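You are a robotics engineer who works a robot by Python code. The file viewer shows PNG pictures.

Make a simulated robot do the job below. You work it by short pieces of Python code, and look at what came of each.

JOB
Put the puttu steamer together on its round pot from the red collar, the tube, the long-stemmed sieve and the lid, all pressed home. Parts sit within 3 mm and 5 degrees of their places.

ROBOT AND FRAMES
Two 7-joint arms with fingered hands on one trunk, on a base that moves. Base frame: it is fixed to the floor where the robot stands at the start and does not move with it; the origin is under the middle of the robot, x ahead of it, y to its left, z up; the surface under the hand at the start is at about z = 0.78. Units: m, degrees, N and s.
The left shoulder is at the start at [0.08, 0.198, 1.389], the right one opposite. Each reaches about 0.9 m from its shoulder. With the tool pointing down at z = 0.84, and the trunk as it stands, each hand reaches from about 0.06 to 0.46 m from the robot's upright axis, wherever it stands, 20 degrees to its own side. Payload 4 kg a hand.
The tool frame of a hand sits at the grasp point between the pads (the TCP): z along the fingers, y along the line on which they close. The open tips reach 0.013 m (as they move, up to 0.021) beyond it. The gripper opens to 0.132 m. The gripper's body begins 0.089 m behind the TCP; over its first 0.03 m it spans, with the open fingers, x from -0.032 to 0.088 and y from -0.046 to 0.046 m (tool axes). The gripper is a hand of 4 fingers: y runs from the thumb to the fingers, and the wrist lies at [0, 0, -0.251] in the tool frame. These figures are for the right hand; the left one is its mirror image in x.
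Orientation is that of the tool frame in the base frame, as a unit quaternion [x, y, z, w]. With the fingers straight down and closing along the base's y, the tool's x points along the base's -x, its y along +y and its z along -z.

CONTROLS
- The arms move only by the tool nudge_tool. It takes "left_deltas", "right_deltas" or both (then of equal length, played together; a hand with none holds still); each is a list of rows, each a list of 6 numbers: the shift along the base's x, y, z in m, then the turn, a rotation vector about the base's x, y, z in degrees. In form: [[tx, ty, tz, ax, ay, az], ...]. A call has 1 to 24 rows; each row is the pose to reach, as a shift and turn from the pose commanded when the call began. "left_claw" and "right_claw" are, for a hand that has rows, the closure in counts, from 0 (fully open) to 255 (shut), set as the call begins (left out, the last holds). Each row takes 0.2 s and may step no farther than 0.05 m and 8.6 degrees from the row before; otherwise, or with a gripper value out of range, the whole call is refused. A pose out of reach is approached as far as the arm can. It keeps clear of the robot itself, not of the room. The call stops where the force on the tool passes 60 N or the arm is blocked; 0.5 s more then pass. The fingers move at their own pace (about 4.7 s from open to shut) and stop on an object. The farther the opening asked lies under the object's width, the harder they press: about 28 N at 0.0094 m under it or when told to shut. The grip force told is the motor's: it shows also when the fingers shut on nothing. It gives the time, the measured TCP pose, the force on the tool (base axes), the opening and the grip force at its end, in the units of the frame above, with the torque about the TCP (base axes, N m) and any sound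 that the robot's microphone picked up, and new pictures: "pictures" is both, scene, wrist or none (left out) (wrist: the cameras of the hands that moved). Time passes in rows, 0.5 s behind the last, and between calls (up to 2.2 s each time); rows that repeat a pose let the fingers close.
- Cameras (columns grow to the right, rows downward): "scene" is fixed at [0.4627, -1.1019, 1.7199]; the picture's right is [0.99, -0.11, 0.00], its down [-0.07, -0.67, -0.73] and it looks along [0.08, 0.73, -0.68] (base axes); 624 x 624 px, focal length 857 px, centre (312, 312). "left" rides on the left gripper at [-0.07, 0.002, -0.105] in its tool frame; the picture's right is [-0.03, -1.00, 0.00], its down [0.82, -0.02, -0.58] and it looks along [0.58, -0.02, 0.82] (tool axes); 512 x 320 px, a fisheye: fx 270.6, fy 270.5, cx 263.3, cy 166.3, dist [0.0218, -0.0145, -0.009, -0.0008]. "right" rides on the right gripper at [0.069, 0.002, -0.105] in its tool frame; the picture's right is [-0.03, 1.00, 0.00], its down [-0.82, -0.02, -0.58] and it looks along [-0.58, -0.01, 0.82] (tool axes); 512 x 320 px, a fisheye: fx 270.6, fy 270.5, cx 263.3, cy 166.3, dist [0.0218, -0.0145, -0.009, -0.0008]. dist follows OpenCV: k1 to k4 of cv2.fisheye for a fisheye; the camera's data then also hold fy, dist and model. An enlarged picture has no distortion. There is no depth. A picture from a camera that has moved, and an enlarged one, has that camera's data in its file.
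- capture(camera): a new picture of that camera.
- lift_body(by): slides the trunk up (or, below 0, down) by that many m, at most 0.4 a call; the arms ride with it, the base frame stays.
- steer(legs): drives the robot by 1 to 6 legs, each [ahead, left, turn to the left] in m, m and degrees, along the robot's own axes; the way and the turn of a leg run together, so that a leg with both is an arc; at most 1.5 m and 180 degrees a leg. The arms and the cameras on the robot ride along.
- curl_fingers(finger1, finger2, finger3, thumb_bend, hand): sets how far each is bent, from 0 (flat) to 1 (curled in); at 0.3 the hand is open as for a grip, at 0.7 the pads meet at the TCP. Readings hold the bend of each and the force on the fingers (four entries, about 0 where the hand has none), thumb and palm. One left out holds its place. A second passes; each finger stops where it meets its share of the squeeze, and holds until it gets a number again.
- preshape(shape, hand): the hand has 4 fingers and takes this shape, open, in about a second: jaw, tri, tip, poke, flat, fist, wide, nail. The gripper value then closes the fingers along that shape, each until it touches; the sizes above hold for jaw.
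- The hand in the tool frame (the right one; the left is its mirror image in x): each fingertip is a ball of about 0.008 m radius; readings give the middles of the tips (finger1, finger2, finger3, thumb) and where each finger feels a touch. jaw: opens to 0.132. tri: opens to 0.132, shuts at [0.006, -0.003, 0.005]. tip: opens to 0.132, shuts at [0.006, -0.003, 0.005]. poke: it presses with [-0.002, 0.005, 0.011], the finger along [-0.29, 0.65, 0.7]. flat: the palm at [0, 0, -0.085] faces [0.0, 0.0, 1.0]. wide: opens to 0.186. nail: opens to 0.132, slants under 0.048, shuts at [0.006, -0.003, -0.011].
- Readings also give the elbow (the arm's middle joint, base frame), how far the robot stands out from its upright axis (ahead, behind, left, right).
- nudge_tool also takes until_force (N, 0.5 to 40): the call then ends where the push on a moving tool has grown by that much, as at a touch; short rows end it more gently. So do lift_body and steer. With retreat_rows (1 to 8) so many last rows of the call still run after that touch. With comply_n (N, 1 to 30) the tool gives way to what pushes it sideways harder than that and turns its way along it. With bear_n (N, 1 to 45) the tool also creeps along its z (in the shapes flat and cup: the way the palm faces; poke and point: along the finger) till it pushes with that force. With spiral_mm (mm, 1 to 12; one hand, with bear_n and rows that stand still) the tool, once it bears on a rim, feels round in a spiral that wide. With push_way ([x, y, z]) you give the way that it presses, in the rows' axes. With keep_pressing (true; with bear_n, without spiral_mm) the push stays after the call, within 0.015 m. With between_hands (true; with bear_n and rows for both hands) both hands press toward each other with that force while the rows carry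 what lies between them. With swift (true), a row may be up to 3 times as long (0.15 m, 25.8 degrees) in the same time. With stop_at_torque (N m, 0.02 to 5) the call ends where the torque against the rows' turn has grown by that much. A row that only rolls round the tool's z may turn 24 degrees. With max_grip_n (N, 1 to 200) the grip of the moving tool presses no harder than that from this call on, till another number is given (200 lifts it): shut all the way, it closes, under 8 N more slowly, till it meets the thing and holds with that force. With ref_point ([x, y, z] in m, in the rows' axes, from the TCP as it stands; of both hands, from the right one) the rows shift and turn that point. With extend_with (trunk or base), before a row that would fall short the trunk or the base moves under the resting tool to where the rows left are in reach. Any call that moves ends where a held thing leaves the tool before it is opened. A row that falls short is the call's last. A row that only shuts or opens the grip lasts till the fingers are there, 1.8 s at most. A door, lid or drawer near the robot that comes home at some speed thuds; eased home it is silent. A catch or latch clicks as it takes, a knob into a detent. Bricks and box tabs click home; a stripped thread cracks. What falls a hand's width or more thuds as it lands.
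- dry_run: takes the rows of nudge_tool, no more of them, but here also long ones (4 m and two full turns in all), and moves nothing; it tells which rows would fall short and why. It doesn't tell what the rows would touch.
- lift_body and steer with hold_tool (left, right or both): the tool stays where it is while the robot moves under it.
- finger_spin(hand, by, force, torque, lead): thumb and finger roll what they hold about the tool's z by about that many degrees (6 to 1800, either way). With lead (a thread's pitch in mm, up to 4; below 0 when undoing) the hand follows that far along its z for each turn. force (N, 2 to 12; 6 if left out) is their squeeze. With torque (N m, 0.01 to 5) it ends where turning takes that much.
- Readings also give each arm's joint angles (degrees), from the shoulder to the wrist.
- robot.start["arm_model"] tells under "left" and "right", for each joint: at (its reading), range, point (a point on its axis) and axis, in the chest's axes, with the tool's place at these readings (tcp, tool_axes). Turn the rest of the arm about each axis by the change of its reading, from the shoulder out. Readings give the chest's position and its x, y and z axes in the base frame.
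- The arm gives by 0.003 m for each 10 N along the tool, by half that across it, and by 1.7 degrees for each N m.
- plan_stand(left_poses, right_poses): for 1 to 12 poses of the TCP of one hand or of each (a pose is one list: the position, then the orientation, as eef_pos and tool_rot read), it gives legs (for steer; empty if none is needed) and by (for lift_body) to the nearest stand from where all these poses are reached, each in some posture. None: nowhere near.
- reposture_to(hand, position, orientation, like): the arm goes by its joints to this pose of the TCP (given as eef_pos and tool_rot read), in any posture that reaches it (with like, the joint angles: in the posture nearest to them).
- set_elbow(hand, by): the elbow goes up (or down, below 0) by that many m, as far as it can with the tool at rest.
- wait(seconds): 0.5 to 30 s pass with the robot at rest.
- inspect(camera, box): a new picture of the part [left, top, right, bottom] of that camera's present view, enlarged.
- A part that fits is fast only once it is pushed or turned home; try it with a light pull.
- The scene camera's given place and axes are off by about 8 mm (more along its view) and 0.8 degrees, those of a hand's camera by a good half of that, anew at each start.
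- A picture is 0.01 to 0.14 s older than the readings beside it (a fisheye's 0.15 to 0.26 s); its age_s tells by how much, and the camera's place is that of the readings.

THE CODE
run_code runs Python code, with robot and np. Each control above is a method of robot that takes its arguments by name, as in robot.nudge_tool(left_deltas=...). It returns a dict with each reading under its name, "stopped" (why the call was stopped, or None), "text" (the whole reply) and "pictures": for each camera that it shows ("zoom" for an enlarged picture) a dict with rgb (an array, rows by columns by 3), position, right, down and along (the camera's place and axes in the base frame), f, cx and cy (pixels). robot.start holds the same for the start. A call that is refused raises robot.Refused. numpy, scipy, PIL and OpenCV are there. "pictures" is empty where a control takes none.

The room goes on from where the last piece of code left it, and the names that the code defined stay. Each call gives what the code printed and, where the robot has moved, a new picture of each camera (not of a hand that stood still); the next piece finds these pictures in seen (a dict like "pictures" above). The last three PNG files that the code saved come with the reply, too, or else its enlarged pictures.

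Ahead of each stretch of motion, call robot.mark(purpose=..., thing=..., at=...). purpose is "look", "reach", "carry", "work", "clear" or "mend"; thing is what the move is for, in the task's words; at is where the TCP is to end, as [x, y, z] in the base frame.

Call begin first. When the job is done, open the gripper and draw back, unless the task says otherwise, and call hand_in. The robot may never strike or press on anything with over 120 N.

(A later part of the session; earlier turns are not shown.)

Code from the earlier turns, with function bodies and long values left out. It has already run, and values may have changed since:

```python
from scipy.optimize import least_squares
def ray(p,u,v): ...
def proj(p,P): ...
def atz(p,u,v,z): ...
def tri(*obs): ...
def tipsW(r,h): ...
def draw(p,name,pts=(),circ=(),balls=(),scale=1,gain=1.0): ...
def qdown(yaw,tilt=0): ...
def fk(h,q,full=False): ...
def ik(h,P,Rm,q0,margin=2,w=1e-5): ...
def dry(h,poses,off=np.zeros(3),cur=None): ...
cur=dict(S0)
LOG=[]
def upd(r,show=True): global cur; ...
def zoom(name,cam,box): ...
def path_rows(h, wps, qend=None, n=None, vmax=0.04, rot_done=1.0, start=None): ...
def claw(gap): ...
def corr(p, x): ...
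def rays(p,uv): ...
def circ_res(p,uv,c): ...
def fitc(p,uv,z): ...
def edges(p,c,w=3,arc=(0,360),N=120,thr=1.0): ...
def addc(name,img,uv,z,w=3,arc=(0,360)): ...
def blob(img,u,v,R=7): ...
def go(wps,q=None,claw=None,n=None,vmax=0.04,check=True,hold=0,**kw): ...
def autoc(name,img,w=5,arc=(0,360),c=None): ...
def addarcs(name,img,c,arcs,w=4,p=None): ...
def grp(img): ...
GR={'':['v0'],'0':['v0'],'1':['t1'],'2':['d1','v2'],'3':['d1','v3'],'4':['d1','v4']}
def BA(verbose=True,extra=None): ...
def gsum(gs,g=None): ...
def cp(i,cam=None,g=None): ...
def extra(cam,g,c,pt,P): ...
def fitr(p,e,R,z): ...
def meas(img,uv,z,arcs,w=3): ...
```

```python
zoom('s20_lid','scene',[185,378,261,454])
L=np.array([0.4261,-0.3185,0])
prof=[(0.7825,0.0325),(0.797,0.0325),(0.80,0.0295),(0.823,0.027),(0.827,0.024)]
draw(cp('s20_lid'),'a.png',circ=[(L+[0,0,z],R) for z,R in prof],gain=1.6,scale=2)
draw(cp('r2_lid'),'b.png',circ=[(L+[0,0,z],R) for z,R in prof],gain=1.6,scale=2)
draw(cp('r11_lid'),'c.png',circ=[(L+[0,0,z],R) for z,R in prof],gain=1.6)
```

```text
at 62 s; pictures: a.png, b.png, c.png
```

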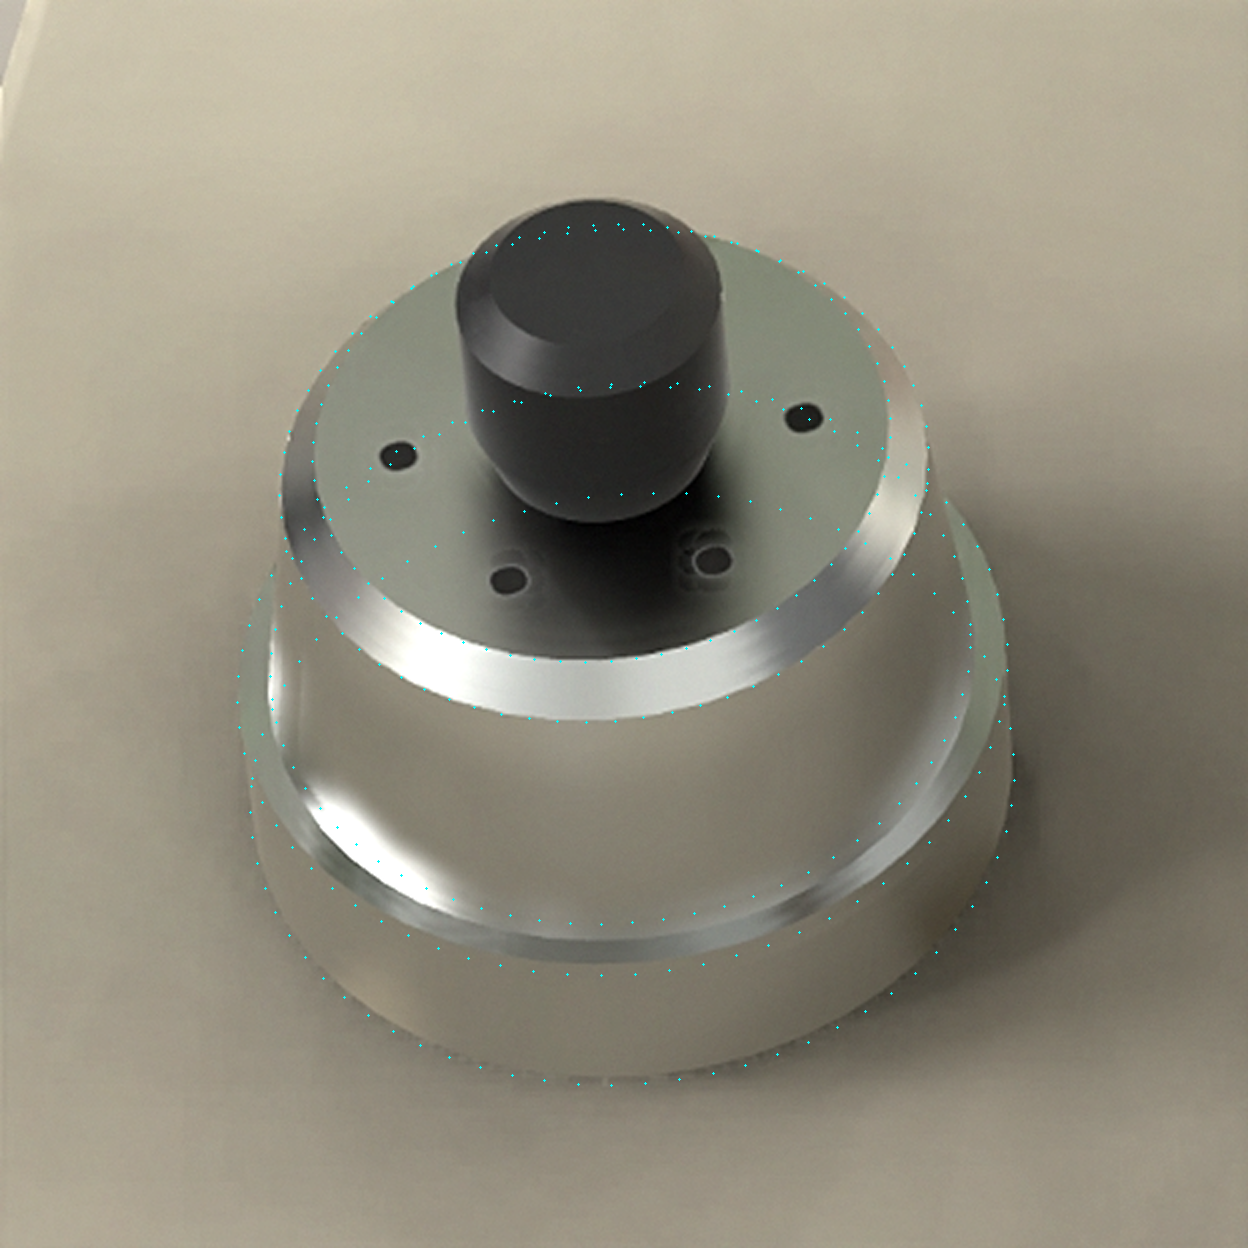

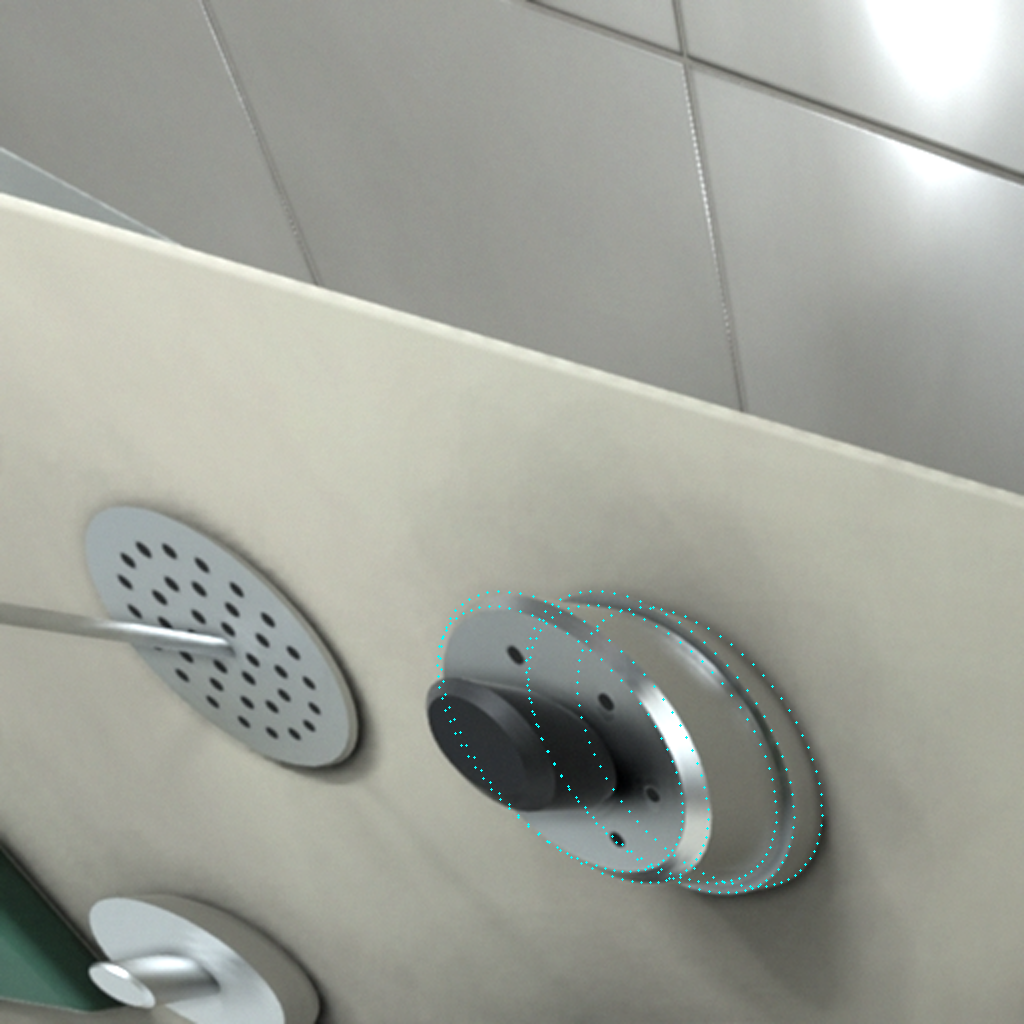

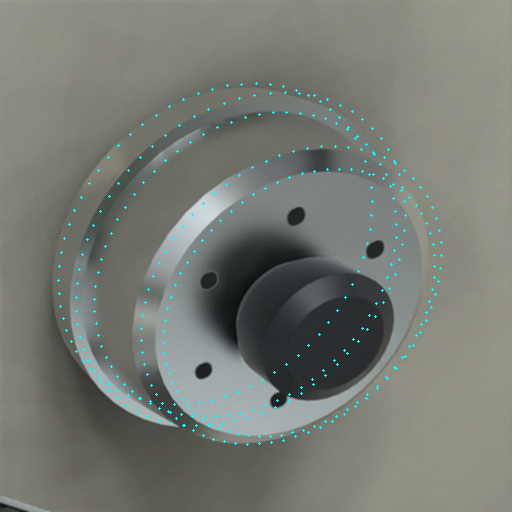

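```python
robot.mark(purpose='reach',thing='lid',at=[0.4265,-0.319,0.813])
r=go([[0.58,-0.403,1.122],[0.52,-0.385,1.112],[0.455,-0.34,1.0],[0.4268,-0.3192,0.87],[0.4265,-0.319,0.813]],qdown(-8),claw=claw(0.070),vmax=0.035)
if r:
    S21=dict(cur);GR['21']=['d2']
    zoom('r21_l','right',[175,60,355,240]);zoom('s21_t','scene',[295,240,399,344])
    draw(cp('r21_l'),'a.png',circ=[(L+[0,0,0.827],0.024),(L+[0,0,0.783],0.032)],balls=[(x,0.008) for x in tipsW(cur,'right')],gain=1.6)
    draw(cp('s21_t'),'b.png',circ=[([0.5762,-0.4021,1.077],0.0288),([0.5762,-0.4021,1.0805],0.007),([0.5762,-0.4021,1.0995],0.005)],gain=1.8)
```

```text
stopped: None
  clock 65.7
  right_eef_pos [0.4272, -0.3195, 0.8119]
  right_tool_rot [0.069, 0.998, 0.0, 0.001]
  right_wrist_force [-0.9, -0.4, 0.5]
  right_wrist_torque [-0.06, 0.01, 0.0]
  right_finger_gap 0.069
  right_finger_force 0.1
  right_fingertips [[0.0181, 0.0414, 0.0052], [-0.0176, 0.0427, 0.0051], [-0.0184, -0.0417, 0.006], [0.0175, -0.0434, 0.0056]]
  right_finger forces [0.0, 0.0, 0.0, 0.1, 0.1, 0.0]
  right_joint angles [17.6, -5.4, 31.9, 58.0, 148.6, 101.6, 48.9]
  robot x, y, heading [-0.0292, -0.0031, -0.1]
  chest position [-0.0255, -0.0029, 1.4313]
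  * right joints allow a turn about the tool's z of [120.0, -220.0]
at 66 s; pictures: scene, right, a.png, b.png
```

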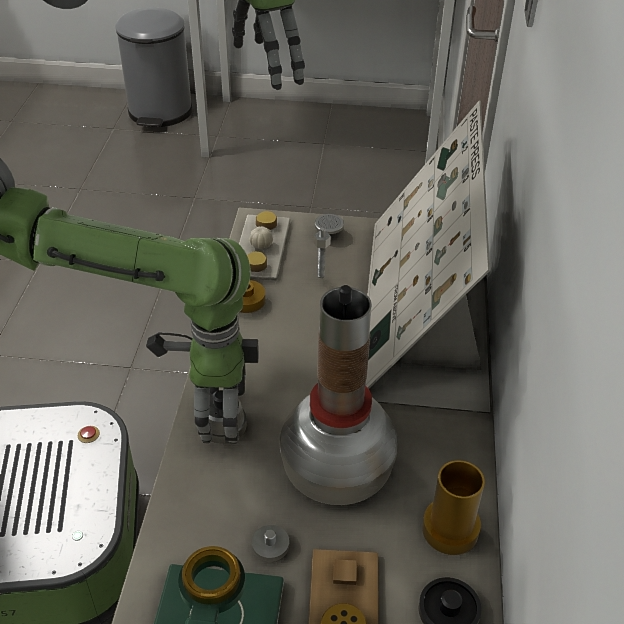

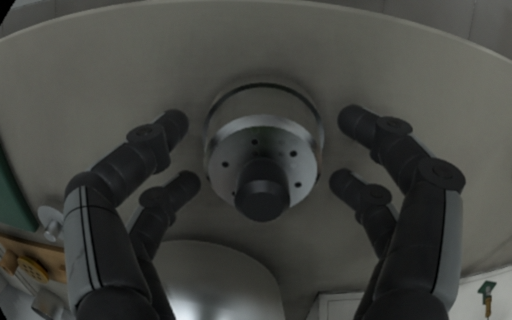

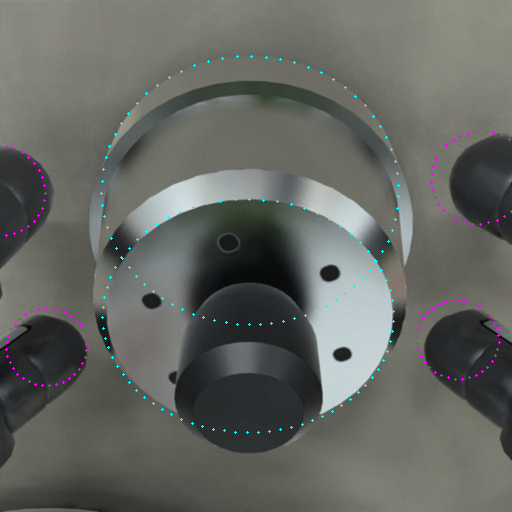

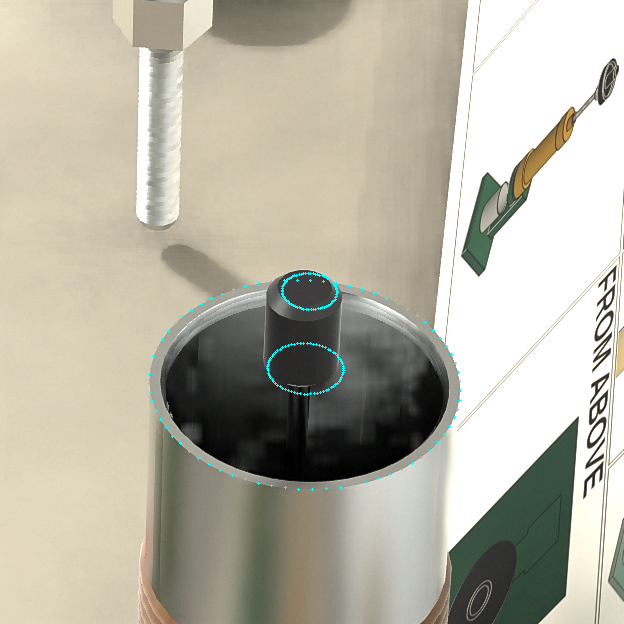

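```python
r=upd(robot.nudge_tool(right_deltas=[[0,0,0,0,0,0]],right_claw=claw(0.030)))
S22=dict(cur);GR['22']=['d2']
zoom('r22_l','right',[175,60,355,240])
ff=np.array(r['right_finger forces'])[[0,1,2,4]]
if ff.min()>10:
    robot.mark(purpose='carry',thing='lid',at=[0.577,-0.4022,1.094])
    r=go([[0.429,-0.321,0.88],[0.455,-0.34,1.03],[0.505,-0.368,1.135],[0.55,-0.39,1.147],[0.577,-0.4022,1.138],[0.5772,-0.4023,1.118]],qdown(-8),vmax=0.035,check=True) if False else None
    wps=[[0.429,-0.321,0.88],[0.455,-0.34,1.03],[0.505,-0.368,1.135],[0.555,-0.392,1.147],[0.576,-0.402,1.136],[0.5772,-0.4023,1.118]]
    rr=path_rows('right',wps,vmax=0.032);P=np.array(rr)[:,:3]+cur['right_eef_pos']
    print(np.c_[P,np.linalg.norm(P[:,:2]-[0.577,-0.4022],axis=1),P[:,2]-0.029])
```

```text
stopped: None
  clock 67.0
  right_eef_pos [0.427, -0.3198, 0.8117]
  right_tool_rot [0.069, 0.998, 0.0, 0.001]
  right_wrist_force [0.3, -0.3, -1.5]
  right_wrist_torque [0.01, 0.02, -0.01]
  right_finger_gap 0.0416
  right_finger_force 28.3
  right_fingertips [[0.0185, 0.0278, 0.0038], [-0.0178, 0.0269, 0.0038], [-0.0176, -0.0257, 0.0031], [0.0193, -0.0269, 0.0035]]
  right_finger forces [24.6, 24.3, 21.0, 0.1, 23.8, 0.0]
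  right_joint angles [17.6, -5.5, 31.9, 58.1, 148.7, 101.5, 48.8]
  robot x, y, heading [-0.0292, -0.0031, -0.1]
  chest position [-0.0254, -0.003, 1.4313]
  * left_mean force [0.3, 0.2, -0.08]
  * right_mean force [-0.09, 0.04, 0.17]
  * right_touch [[0.0158, 0.0241, 0.0044], [-0.0165, 0.0232, 0.0045], [-0.016, -0.0219, 0.0048], [0.017, -0.0225, 0.0047]]
  * right joints allow a turn about the tool's z of [120.0, -220.0]
[[ 0.4271 -0.3198  0.8223  0.1711  0.7933]
 [ 0.4275 -0.3201  0.8436  0.1705  0.8146]
 [ 0.4288 -0.3209  0.8754  0.1691  0.8464]
 [ 0.431  -0.3225  0.9072  0.1663  0.8782]
 [ 0.4352 -0.3256  0.9386  0.1612  0.9096]
 [ 0.4408 -0.3298  0.9697  0.1543  0.9407]
 [ 0.4475 -0.3348  1.0004  0.146   0.9714]
 [ 0.4552 -0.3402  1.0309  0.1367  1.0019]
 [ 0.4639 -0.3456  1.0611  0.1265  1.0321]
 [ 0.4744 -0.3516  1.0906  0.1144  1.0616]
 [ 0.4884 -0.3592  1.1181  0.0985  1.0891]
 [ 0.5102 -0.3707  1.1375  0.0739  1.1085]
 [ 0.538  -0.384   1.1453  0.043   1.1163]
 [ 0.5664 -0.3975  1.1442  0.0116  1.1152]
 [ 0.5768 -0.4022  1.1286  0.0002  1.0996]
 [ 0.5772 -0.4023  1.118   0.0002  1.089 ]]
at 67 s; pictures: scene, right, 166_zoom.png
```

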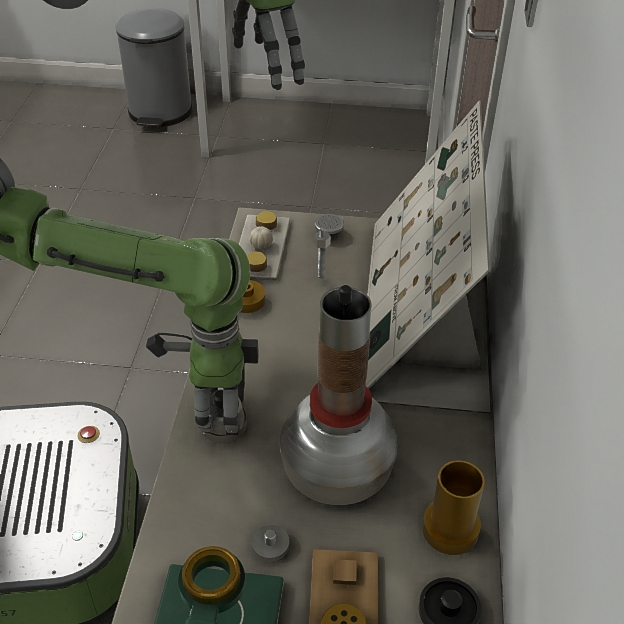

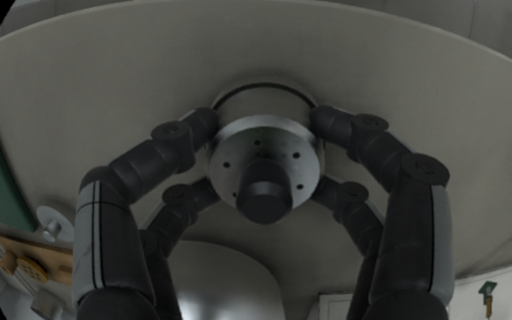

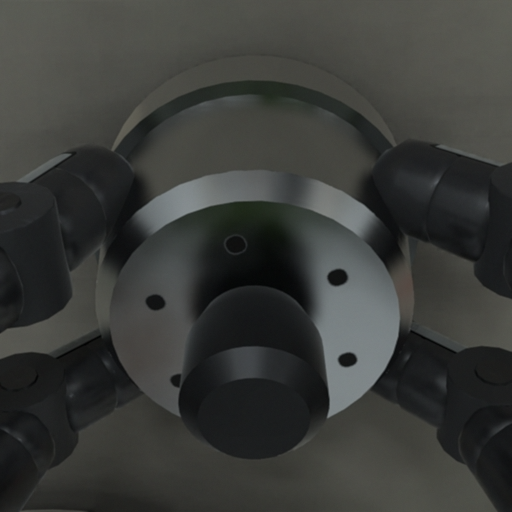

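```python
robot.mark(purpose='carry',thing='lid',at=[0.577,-0.4025,1.094])
wps=[[0.429,-0.321,0.88],[0.455,-0.34,1.03],[0.505,-0.368,1.136],[0.555,-0.392,1.148],[0.5755,-0.402,1.139],[0.5775,-0.4028,1.126]]
r=go(wps,vmax=0.032)
if r:
    S23=dict(cur);GR['23']=['d2']
    zoom('r23_l','right',[175,60,355,240]);zoom('r23_b','right',[195,15,335,155]);zoom('s23_t','scene',[295,235,399,339])
```

```text
stopped: None
  clock 71.4
  right_eef_pos [0.5774, -0.4032, 1.1274]
  right_tool_rot [0.069, 0.998, 0.0, 0.001]
  right_wrist_force [0.1, -0.4, -0.3]
  right_wrist_torque [0.0, 0.02, 0.0]
  right_finger_gap 0.0416
  right_finger_force 28.0
  right_fingertips [[0.0185, 0.0278, 0.0038], [-0.0178, 0.0269, 0.0038], [-0.0176, -0.0257, 0.0031], [0.0193, -0.0269, 0.0035]]
  right_finger forces [24.9, 24.8, 21.3, 0.0, 24.7, 0.0]
  right_joint angles [21.1, 32.0, 54.5, 22.7, 126.2, 140.0, 22.9]
  robot x, y, heading [-0.0292, -0.0031, -0.1]
  chest position [-0.0248, -0.0041, 1.431]
  * right_touch [[0.0161, 0.0236, 0.0051], [-0.0162, 0.0221, 0.0053], [-0.0157, -0.0222, 0.0044], [0.0175, -0.0235, 0.0048]]
  * right joints allow a turn about the tool's z of [170.0, -200.0]
at 71 s; pictures: scene, right, 170_zoom.png, 171_zoom.png, 172_zoom.png
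```

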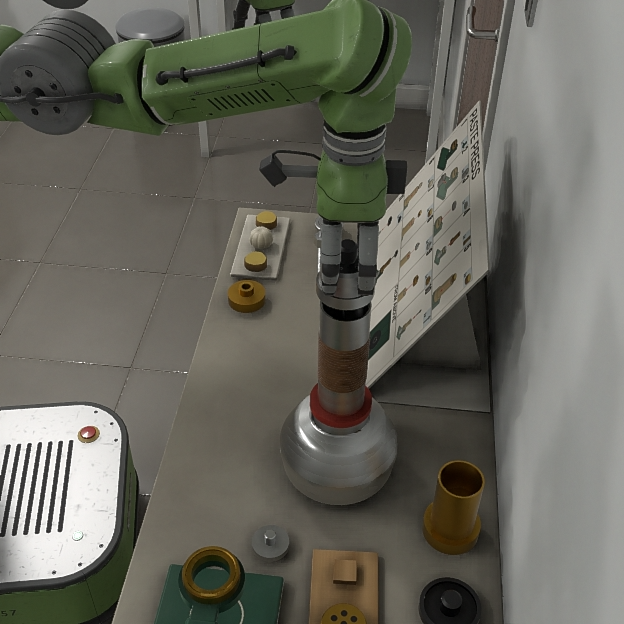

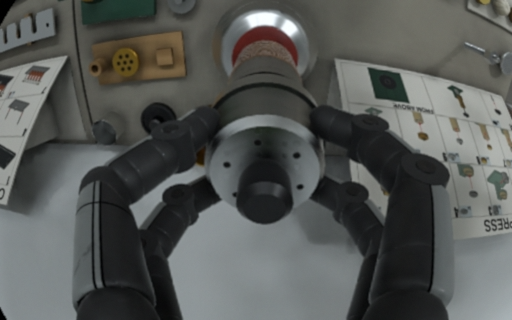

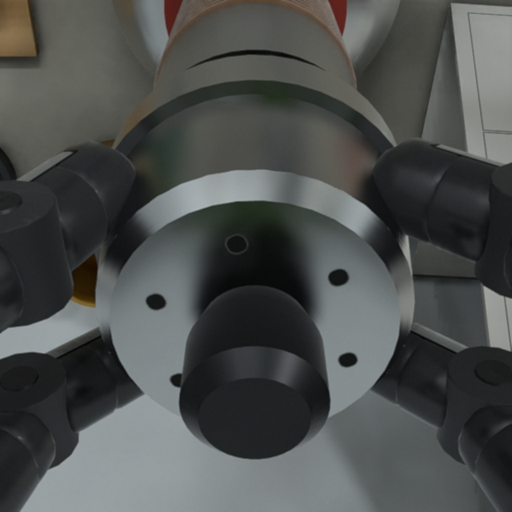

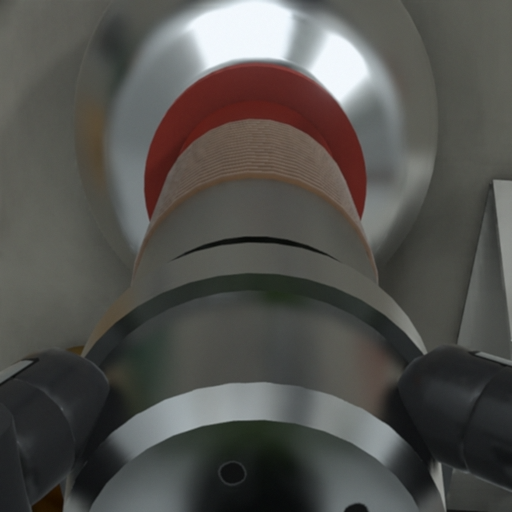

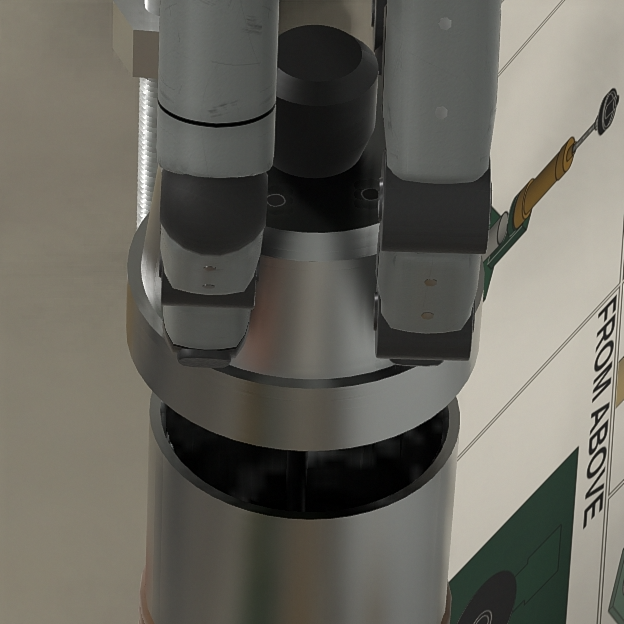

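```python
def measR(img,c,arcs,w=4):
    p=cp(img);c=np.array(c,float)
    for ww in (w,2):
        e=np.vstack([x for x in [edges(p,c,ww,a,N=int((a[1]-a[0])/1.5),thr=0.6) for a in arcs] if len(x)])
        s=least_squares(lambda x:circ_res(p,e,np.r_[x,c[2:]]),c[:2],loss='soft_l1',f_scale=0.3,x_scale=1e-3);c[:2]=s.x
    print(img,c,len(e),round(float(s.fun.std()),2));return c,e
c1,e1=measR('s23_t',fitc(cp('s23_t'),[(128,340),(165,407),(303,451),(400,435),(460,393)],1.0985)*[1,1,1,0]+[0,0,0,0.032],[(180,325)])
c2,e2=measR('r23_b',fitc(cp('r23_b'),[(100,335),(170,287),(255,273),(350,292),(415,345)],1.1135)*[1,1,1,0]+[0,0,0,0.032],[(125,222)])
c3,e3=measR('r23_b',fitc(cp('r23_b'),[(172,258),(210,243),(253,237),(300,243),(336,258)],1.077)*[1,1,1,0]+[0,0,0,0.0266],[(145,200)])
c4,e4=meas('r23_b',[(145,190),(180,97),(256,66),(335,100),(367,185)],0.9175,[(80,265)])
c5,e5=meas('r23_l',[(111,320),(255,201),(400,320),(150,400),(360,400)],1.1425,[(50,300)])
c6,e6=meas('r23_b',[(138,262),(180,203),(256,179),(335,205),(372,258)],1.032,[(110,235)])
draw(cp('s23_t'),'a.png',circ=[(c1[:3],c1[3]),([0.5762,-0.4021,1.077],0.0288)],gain=1.6)
draw(cp('r23_b'),'b.png',circ=[(c[:3],c[3]) for c in (c2,c3,c4,c6)],gain=1.6)
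```

```text
s23_t [ 0.5747 -0.4038  1.0985  0.032 ] 96 0.3
r23_b [ 0.5755 -0.4006  1.1135  0.032 ] 64 0.21
r23_b [ 0.5808 -0.4018  1.077   0.0266] 11 0.98
r23_b [ 0.5766 -0.4011  0.9175  0.0384] 79 0.69
r23_l [ 0.5755 -0.4006  1.1425  0.0237] 115 0.31
r23_b [ 0.5797 -0.4012  1.032   0.0312] 41 0.82
at 71 s; pictures: a.png, b.png
```

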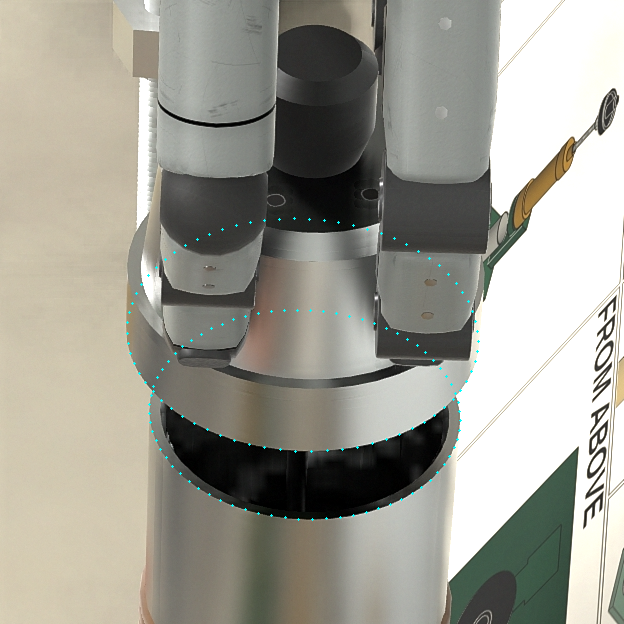

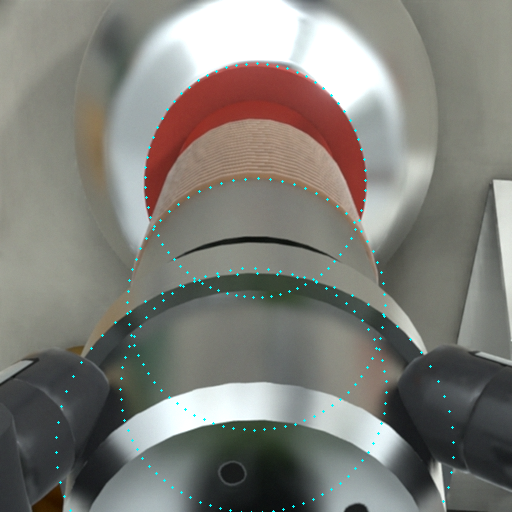

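```python
dx,dy=0.0014,-0.0006
rows=[[dx,dy,-z,0,0,0] for z in (0.005,0.010,0.015,0.018,0.021,0.024,0.027,0.030,0.032,0.034,0.036,0.038,0.040,0.042)]
r=upd(robot.nudge_tool(right_deltas=rows,until_force=12))
zoom('s24_t','scene',[295,245,399,349])
```

```text
stopped: stopped in row 14 (right hand): the force on the tool changed by as much as was asked; the commanded pose now lies on the row's line, as far along as the tool got
  clock 74.7
  right_eef_pos [0.5786, -0.403, 1.0951]
  right_tool_rot [0.069, 0.998, -0.001, 0.001]
  right_wrist_force [0.3, -0.6, -0.5]
  right_wrist_torque [0.01, 0.02, 0.03]
  right_finger_gap 0.0416
  right_finger_force 27.7
  right_fingertips [[0.0185, 0.0278, 0.0038], [-0.0178, 0.0269, 0.0038], [-0.0176, -0.0257, 0.0031], [0.0183, -0.0273, 0.0039]]
  right_finger forces [25.0, 26.6, 23.6, 0.0, 28.4, 0.0]
  right_joint angles [21.1, 30.7, 49.7, 26.5, 129.4, 135.6, 26.1]
  robot x, y, heading [-0.0292, -0.0031, -0.1]
  chest position [-0.0247, -0.0041, 1.4309]
  * right_touch [[0.0162, 0.0237, 0.0042], [-0.0159, 0.0226, 0.0053], [-0.0155, -0.0216, 0.0044], [0.0157, -0.0241, 0.0047]]
  * right joints allow a turn about the tool's z of [160.0, -200.0]
  * heard snap, pop
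  * stopped in row 14 (right hand) the force on the tool changed by as much as was asked; the commanded pose now lies on the row's line, as far along as the tool got
at 75 s; pictures: scene, right, 175_zoom.png
```

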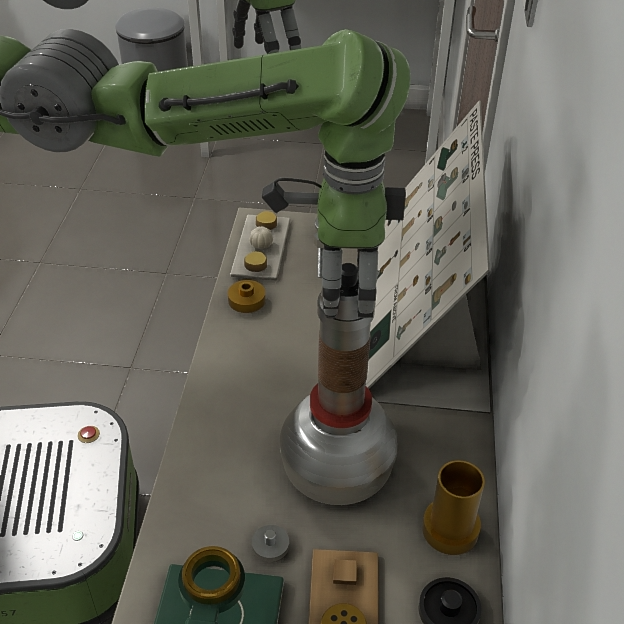

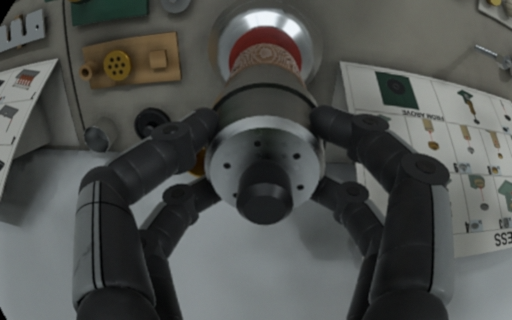

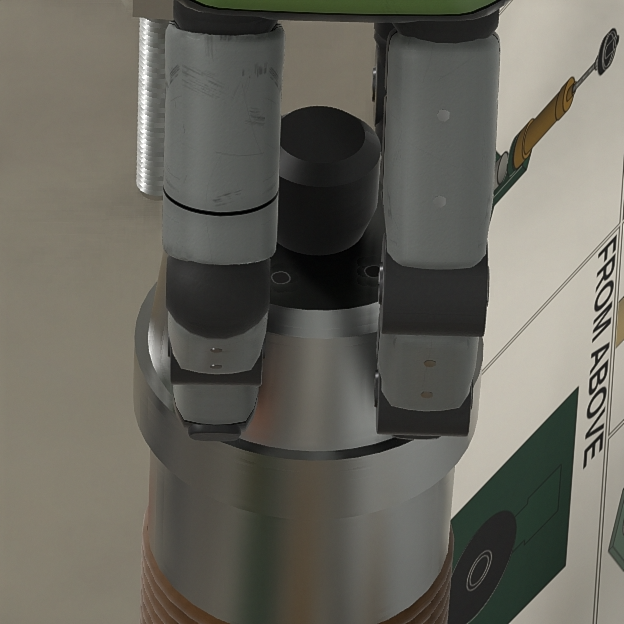

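```python
robot.mark(purpose='work',thing='lid',at=[0.5786,-0.403,1.096])
r=upd(robot.nudge_tool(right_deltas=[[0,0,z,0,0,0] for z in (0.0035,0.0035,0.0035)]))
zoom('s25_t','scene',[295,245,399,349]);zoom('s25_c','scene',[290,345,394,449])
```

```text
stopped: None
  clock 75.8
  right_eef_pos [0.5783, -0.4016, 1.0994]
  right_tool_rot [0.069, 0.998, -0.001, 0.001]
  right_wrist_force [-0.2, 0.2, -0.5]
  right_wrist_torque [-0.02, 0.03, -0.02]
  right_finger_gap 0.0416
  right_finger_force 27.8
  right_fingertips [[0.0185, 0.0278, 0.0038], [-0.0178, 0.0269, 0.0038], [-0.0176, -0.0257, 0.0031], [0.0183, -0.0273, 0.0039]]
  right_finger forces [25.1, 26.8, 24.1, 0.1, 28.3, 0.0]
  right_joint angles [21.0, 30.9, 50.2, 26.2, 128.9, 136.2, 25.7]
  robot x, y, heading [-0.0292, -0.0031, -0.1]
  chest position [-0.0244, -0.0034, 1.4299]
  * left_mean force [0.21, 0.22, -0.12]
  * right_mean force [-0.15, 0.26, -2.5]
  * right_touch [[0.0159, 0.0246, 0.0048], [-0.0159, 0.0226, 0.0052], [-0.016, -0.022, 0.0046], [0.0171, -0.0235, 0.0054]]
  * right joints allow a turn about the tool's z of [170.0, -200.0]
  * heard snap, pop
at 76 s; pictures: scene, right, 178_zoom.png, 179_zoom.png
```

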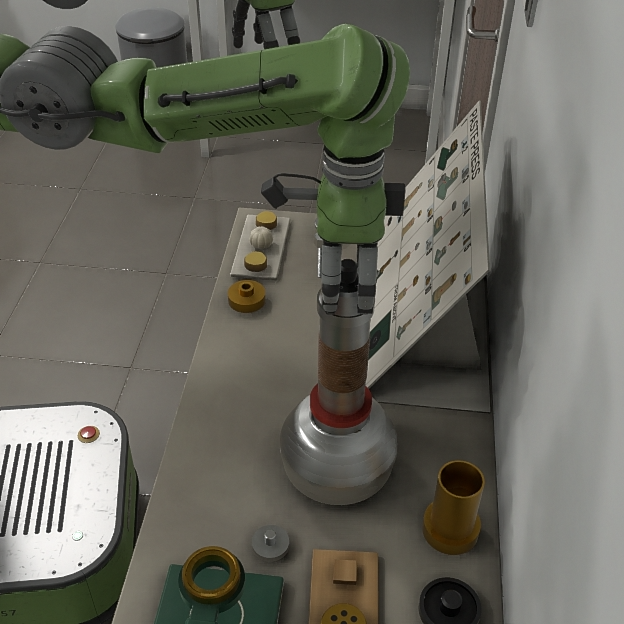

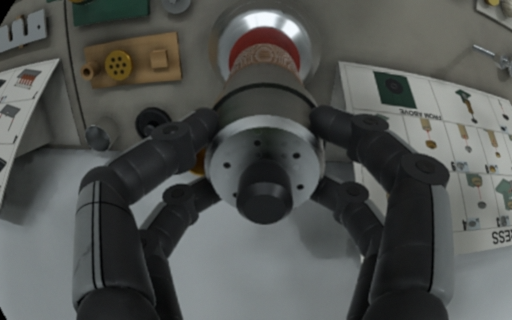

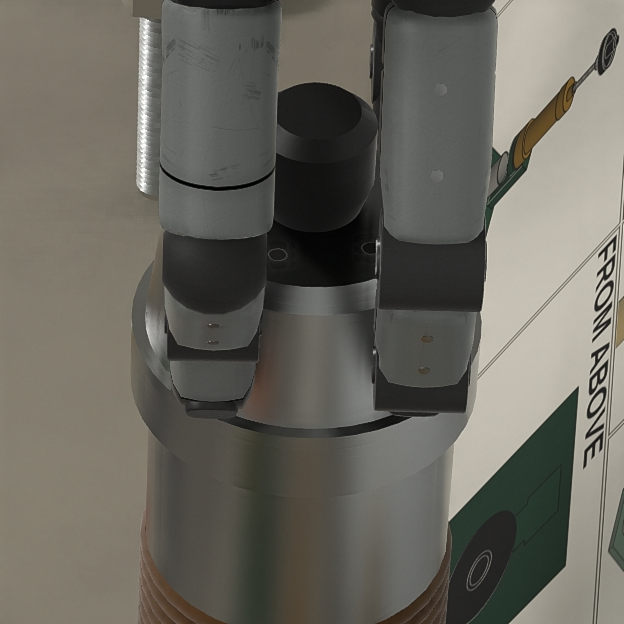

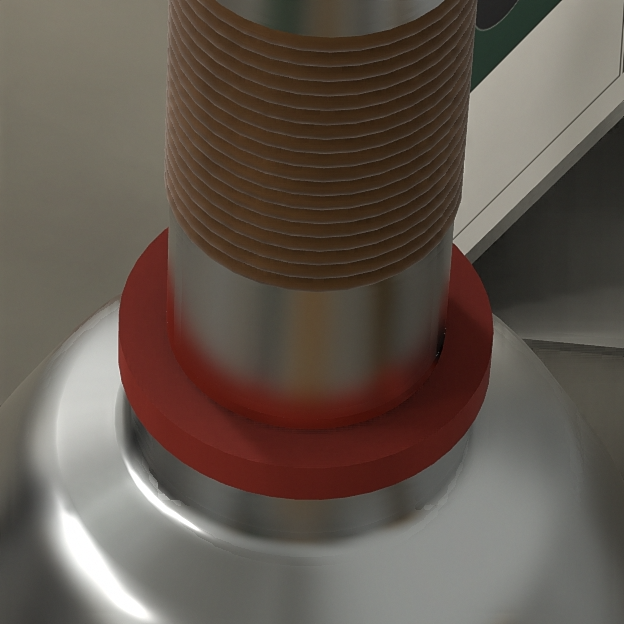

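```python
robot.mark(purpose='work',thing='lid',at=[0.5784,-0.4022,1.094])
zs=[0.006,0.014,0.018,0.014,0.009,0.005,0.001,-0.003,-0.006,-0.009,-0.012,-0.015,-0.018]
r=upd(robot.nudge_tool(right_deltas=[[0.0001,-0.0003,z,0,0,0] for z in zs],until_force=28))
zoom('s26_t','scene',[295,245,399,349]);zoom('s26_c','scene',[290,345,394,449]);zoom('r26_l','right',[175,60,355,240])
```

```text
stopped: None
  clock 79.0
  right_eef_pos [0.5783, -0.4018, 1.095]
  right_tool_rot [0.069, 0.998, -0.001, 0.007]
  right_wrist_force [-1.0, -0.4, 21.5]
  right_wrist_torque [0.11, 0.13, 0.12]
  right_finger_gap 0.0423
  right_finger_force 27.6
  right_fingertips [[0.0185, 0.0278, 0.0038], [-0.0178, 0.0269, 0.0038], [-0.0176, -0.0257, 0.0031], [0.0194, -0.0267, 0.0041]]
  right_finger forces [28.9, 27.4, 25.7, 0.0, 28.5, 0.1]
  right_joint angles [21.1, 31.3, 47.9, 27.6, 130.1, 134.5, 26.8]
  robot x, y, heading [-0.0292, -0.0031, -0.1]
  chest position [-0.0284, -0.0007, 1.4315]
  * right_touch [[0.0165, 0.0256, 0.0072], [-0.0154, 0.0231, 0.0051], [-0.0161, -0.0225, 0.0047], [0.016, -0.0232, 0.0043]]
  * right joints allow a turn about the tool's z of [160.0, -210.0]
  * heard snap
at 79 s; pictures: scene, right, 182_zoom.png, 183_zoom.png, 184_zoom.png
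```

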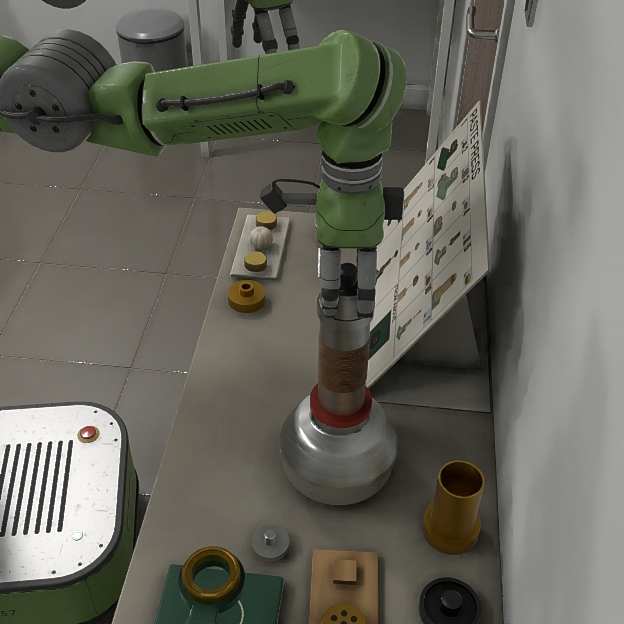

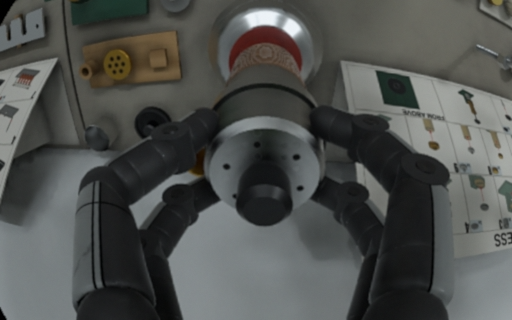

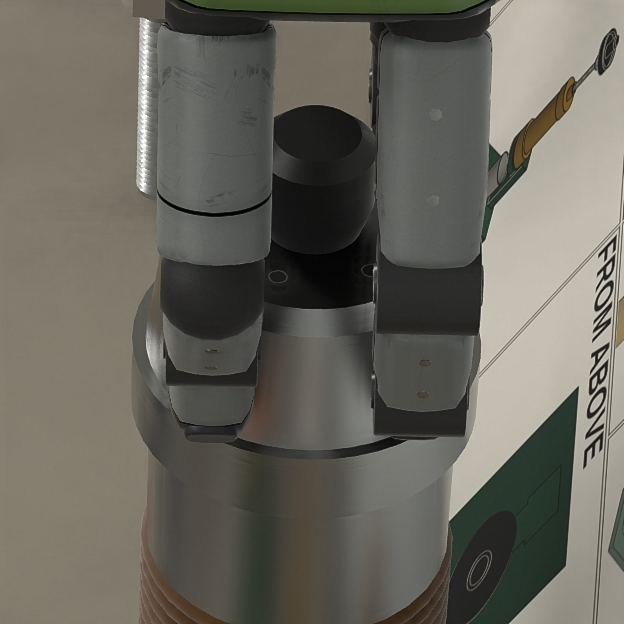

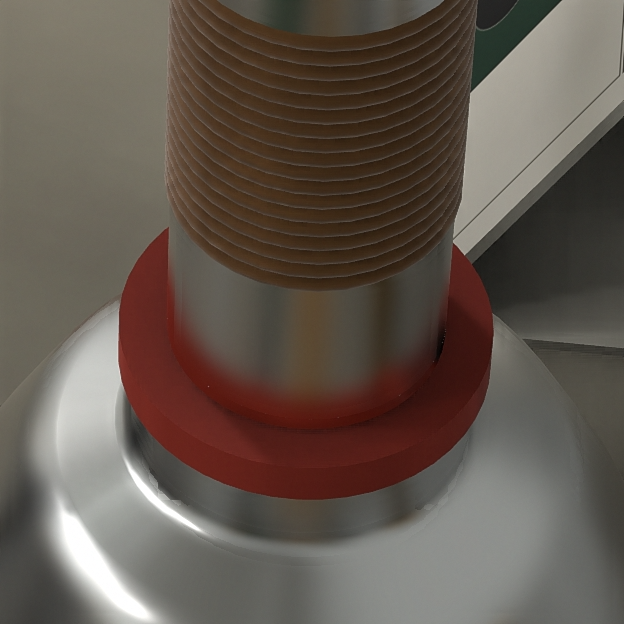

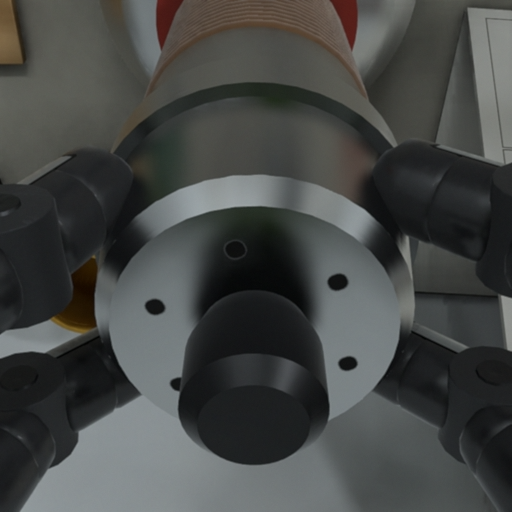

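```python
r=upd(robot.nudge_tool(right_deltas=[[0,0,z,0,0,0] for z in (0.003,0.006,0.008,0.0095,0.0105,0.0105,0.0105)]))
f=r['right_mean force'][2]
if 'heard' not in r and f>-1.5:
    f=0.5*(f+r['right_wrist_force'][2]) if abs(f-r['right_wrist_force'][2])>1.5 else f
    dz=float(np.clip((f+2.3)/1.75,0,0.004));print('dz',dz)
    r=upd(robot.nudge_tool(right_deltas=[[0,0,dz*k,0,0,0] for k in (0.5,0.8,1,1,1,1)]))
zoom('s27_t','scene',[295,245,399,349])
```

```text
stopped: None
  clock 80.4
  right_eef_pos [0.5784, -0.4019, 1.0953]
  right_tool_rot [0.068, 0.998, 0.001, 0.002]
  right_wrist_force [0.2, -1.2, 4.6]
  right_wrist_torque [0.05, 0.0, 0.05]
  right_finger_gap 0.0424
  right_finger_force 27.9
  right_fingertips [[0.0185, 0.0278, 0.0038], [-0.0178, 0.0269, 0.0038], [-0.0176, -0.0257, 0.0031], [0.0194, -0.0267, 0.0041]]
  right_finger forces [27.1, 26.8, 24.7, 0.1, 26.6, 0.0]
  right_joint angles [21.1, 30.9, 48.9, 27.3, 129.4, 135.6, 26.0]
  robot x, y, heading [-0.0292, -0.0031, -0.1]
  chest position [-0.0262, -0.0034, 1.4305]
  * left_mean force [-0.14, -0.12, -0.1]
  * right_mean force [-0.74, -1.35, 5.44]
  * right_touch [[0.0154, 0.0253, 0.0053], [-0.0158, 0.0236, 0.005], [-0.0162, -0.0225, 0.0048], [0.0164, -0.0223, 0.0038]]
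  * right joints allow a turn about the tool's z of [160.0, -200.0]
dz 0.004
stopped: None
  clock 81.7
  right_eef_pos [0.5772, -0.4029, 1.0937]
  right_tool_rot [0.068, 0.998, 0.002, 0.002]
  right_wrist_force [0.5, -0.9, -1.0]
  right_wrist_torque [0.04, -0.03, 0.07]
  right_finger_gap 0.0423
  right_finger_force 27.9
  right_fingertips [[0.0185, 0.0278, 0.0038], [-0.0178, 0.0269, 0.0038], [-0.0176, -0.0257, 0.0031], [0.0194, -0.0267, 0.0041]]
  right_finger forces [26.3, 26.3, 23.9, 0.0, 25.6, 0.0]
  right_joint angles [21.1, 30.7, 49.3, 27.1, 129.1, 136.0, 25.7]
  robot x, y, heading [-0.0292, -0.0031, -0.1]
  chest position [-0.0235, -0.0039, 1.4312]
  * left_mean force [0.3, 0.05, 0.13]
  * right_mean force [0.19, -0.52, -1.38]
  * right_touch [[0.0163, 0.0238, 0.0049], [-0.0159, 0.0228, 0.0044], [-0.0158, -0.0223, 0.0054], [0.0167, -0.0229, 0.0038]]
  * right joints allow a turn about the tool's z of [160.0, -200.0]
at 82 s; pictures: scene, 188_zoom.png
```

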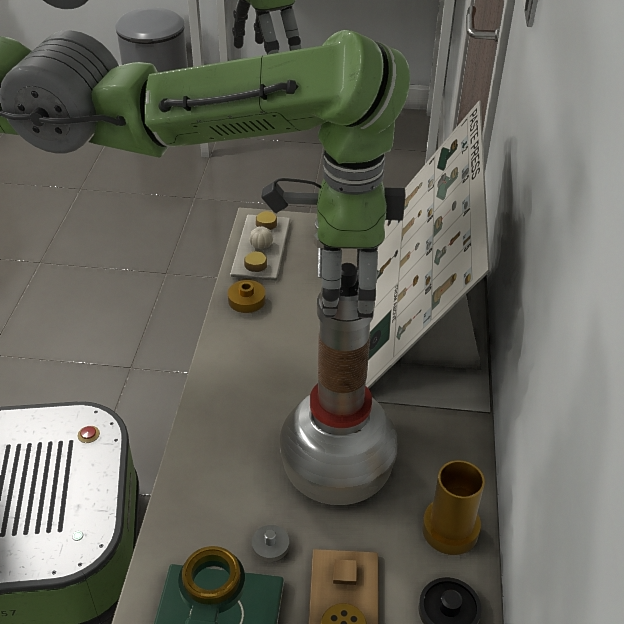

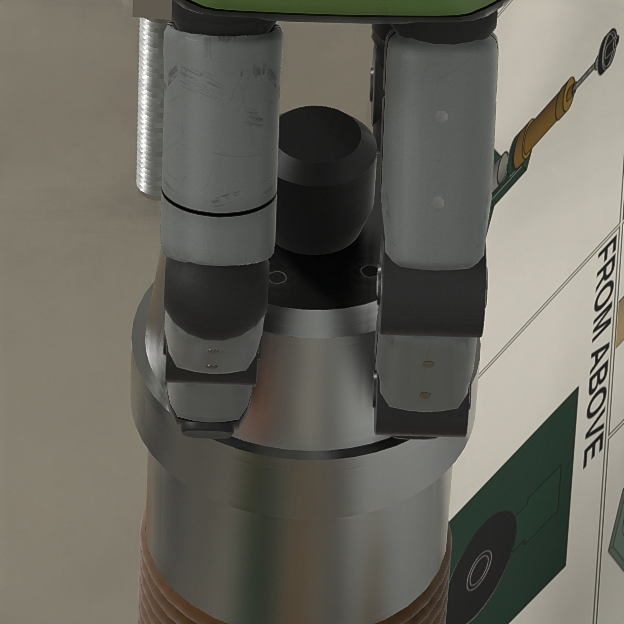

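```python
r=upd(robot.nudge_tool(right_deltas=[[0,0,0.0012*k,0,0,0] for k in (0.6,1,1,1,1)]))
zoom('s28_t','scene',[295,245,399,349])
```

```text
stopped: None
  clock 82.8
  right_eef_pos [0.5771, -0.403, 1.0939]
  right_tool_rot [0.069, 0.998, 0.001, 0.002]
  right_wrist_force [-0.3, 1.1, -4.3]
  right_wrist_torque [0.03, -0.03, 0.04]
  right_finger_gap 0.0423
  right_finger_force 27.8
  right_fingertips [[0.0185, 0.0278, 0.0038], [-0.0178, 0.0269, 0.0038], [-0.0176, -0.0257, 0.0031], [0.0194, -0.0267, 0.0041]]
  right_finger forces [25.8, 26.3, 23.5, 0.0, 25.2, 0.0]
  right_joint angles [21.1, 30.5, 49.6, 27.2, 129.0, 136.2, 25.6]
  robot x, y, heading [-0.0292, -0.0031, -0.1]
  chest position [-0.023, -0.0041, 1.4312]
  * left_mean force [0.13, -0.27, -0.03]
  * right_mean force [-0.07, 0.03, -4.08]
  * right_touch [[0.0161, 0.024, 0.0048], [-0.0161, 0.0226, 0.0051], [-0.0162, -0.0224, 0.0056], [0.0166, -0.0229, 0.0035]]
  * right joints allow a turn about the tool's z of [170.0, -200.0]
at 83 s; pictures: scene, 191_zoom.png
```

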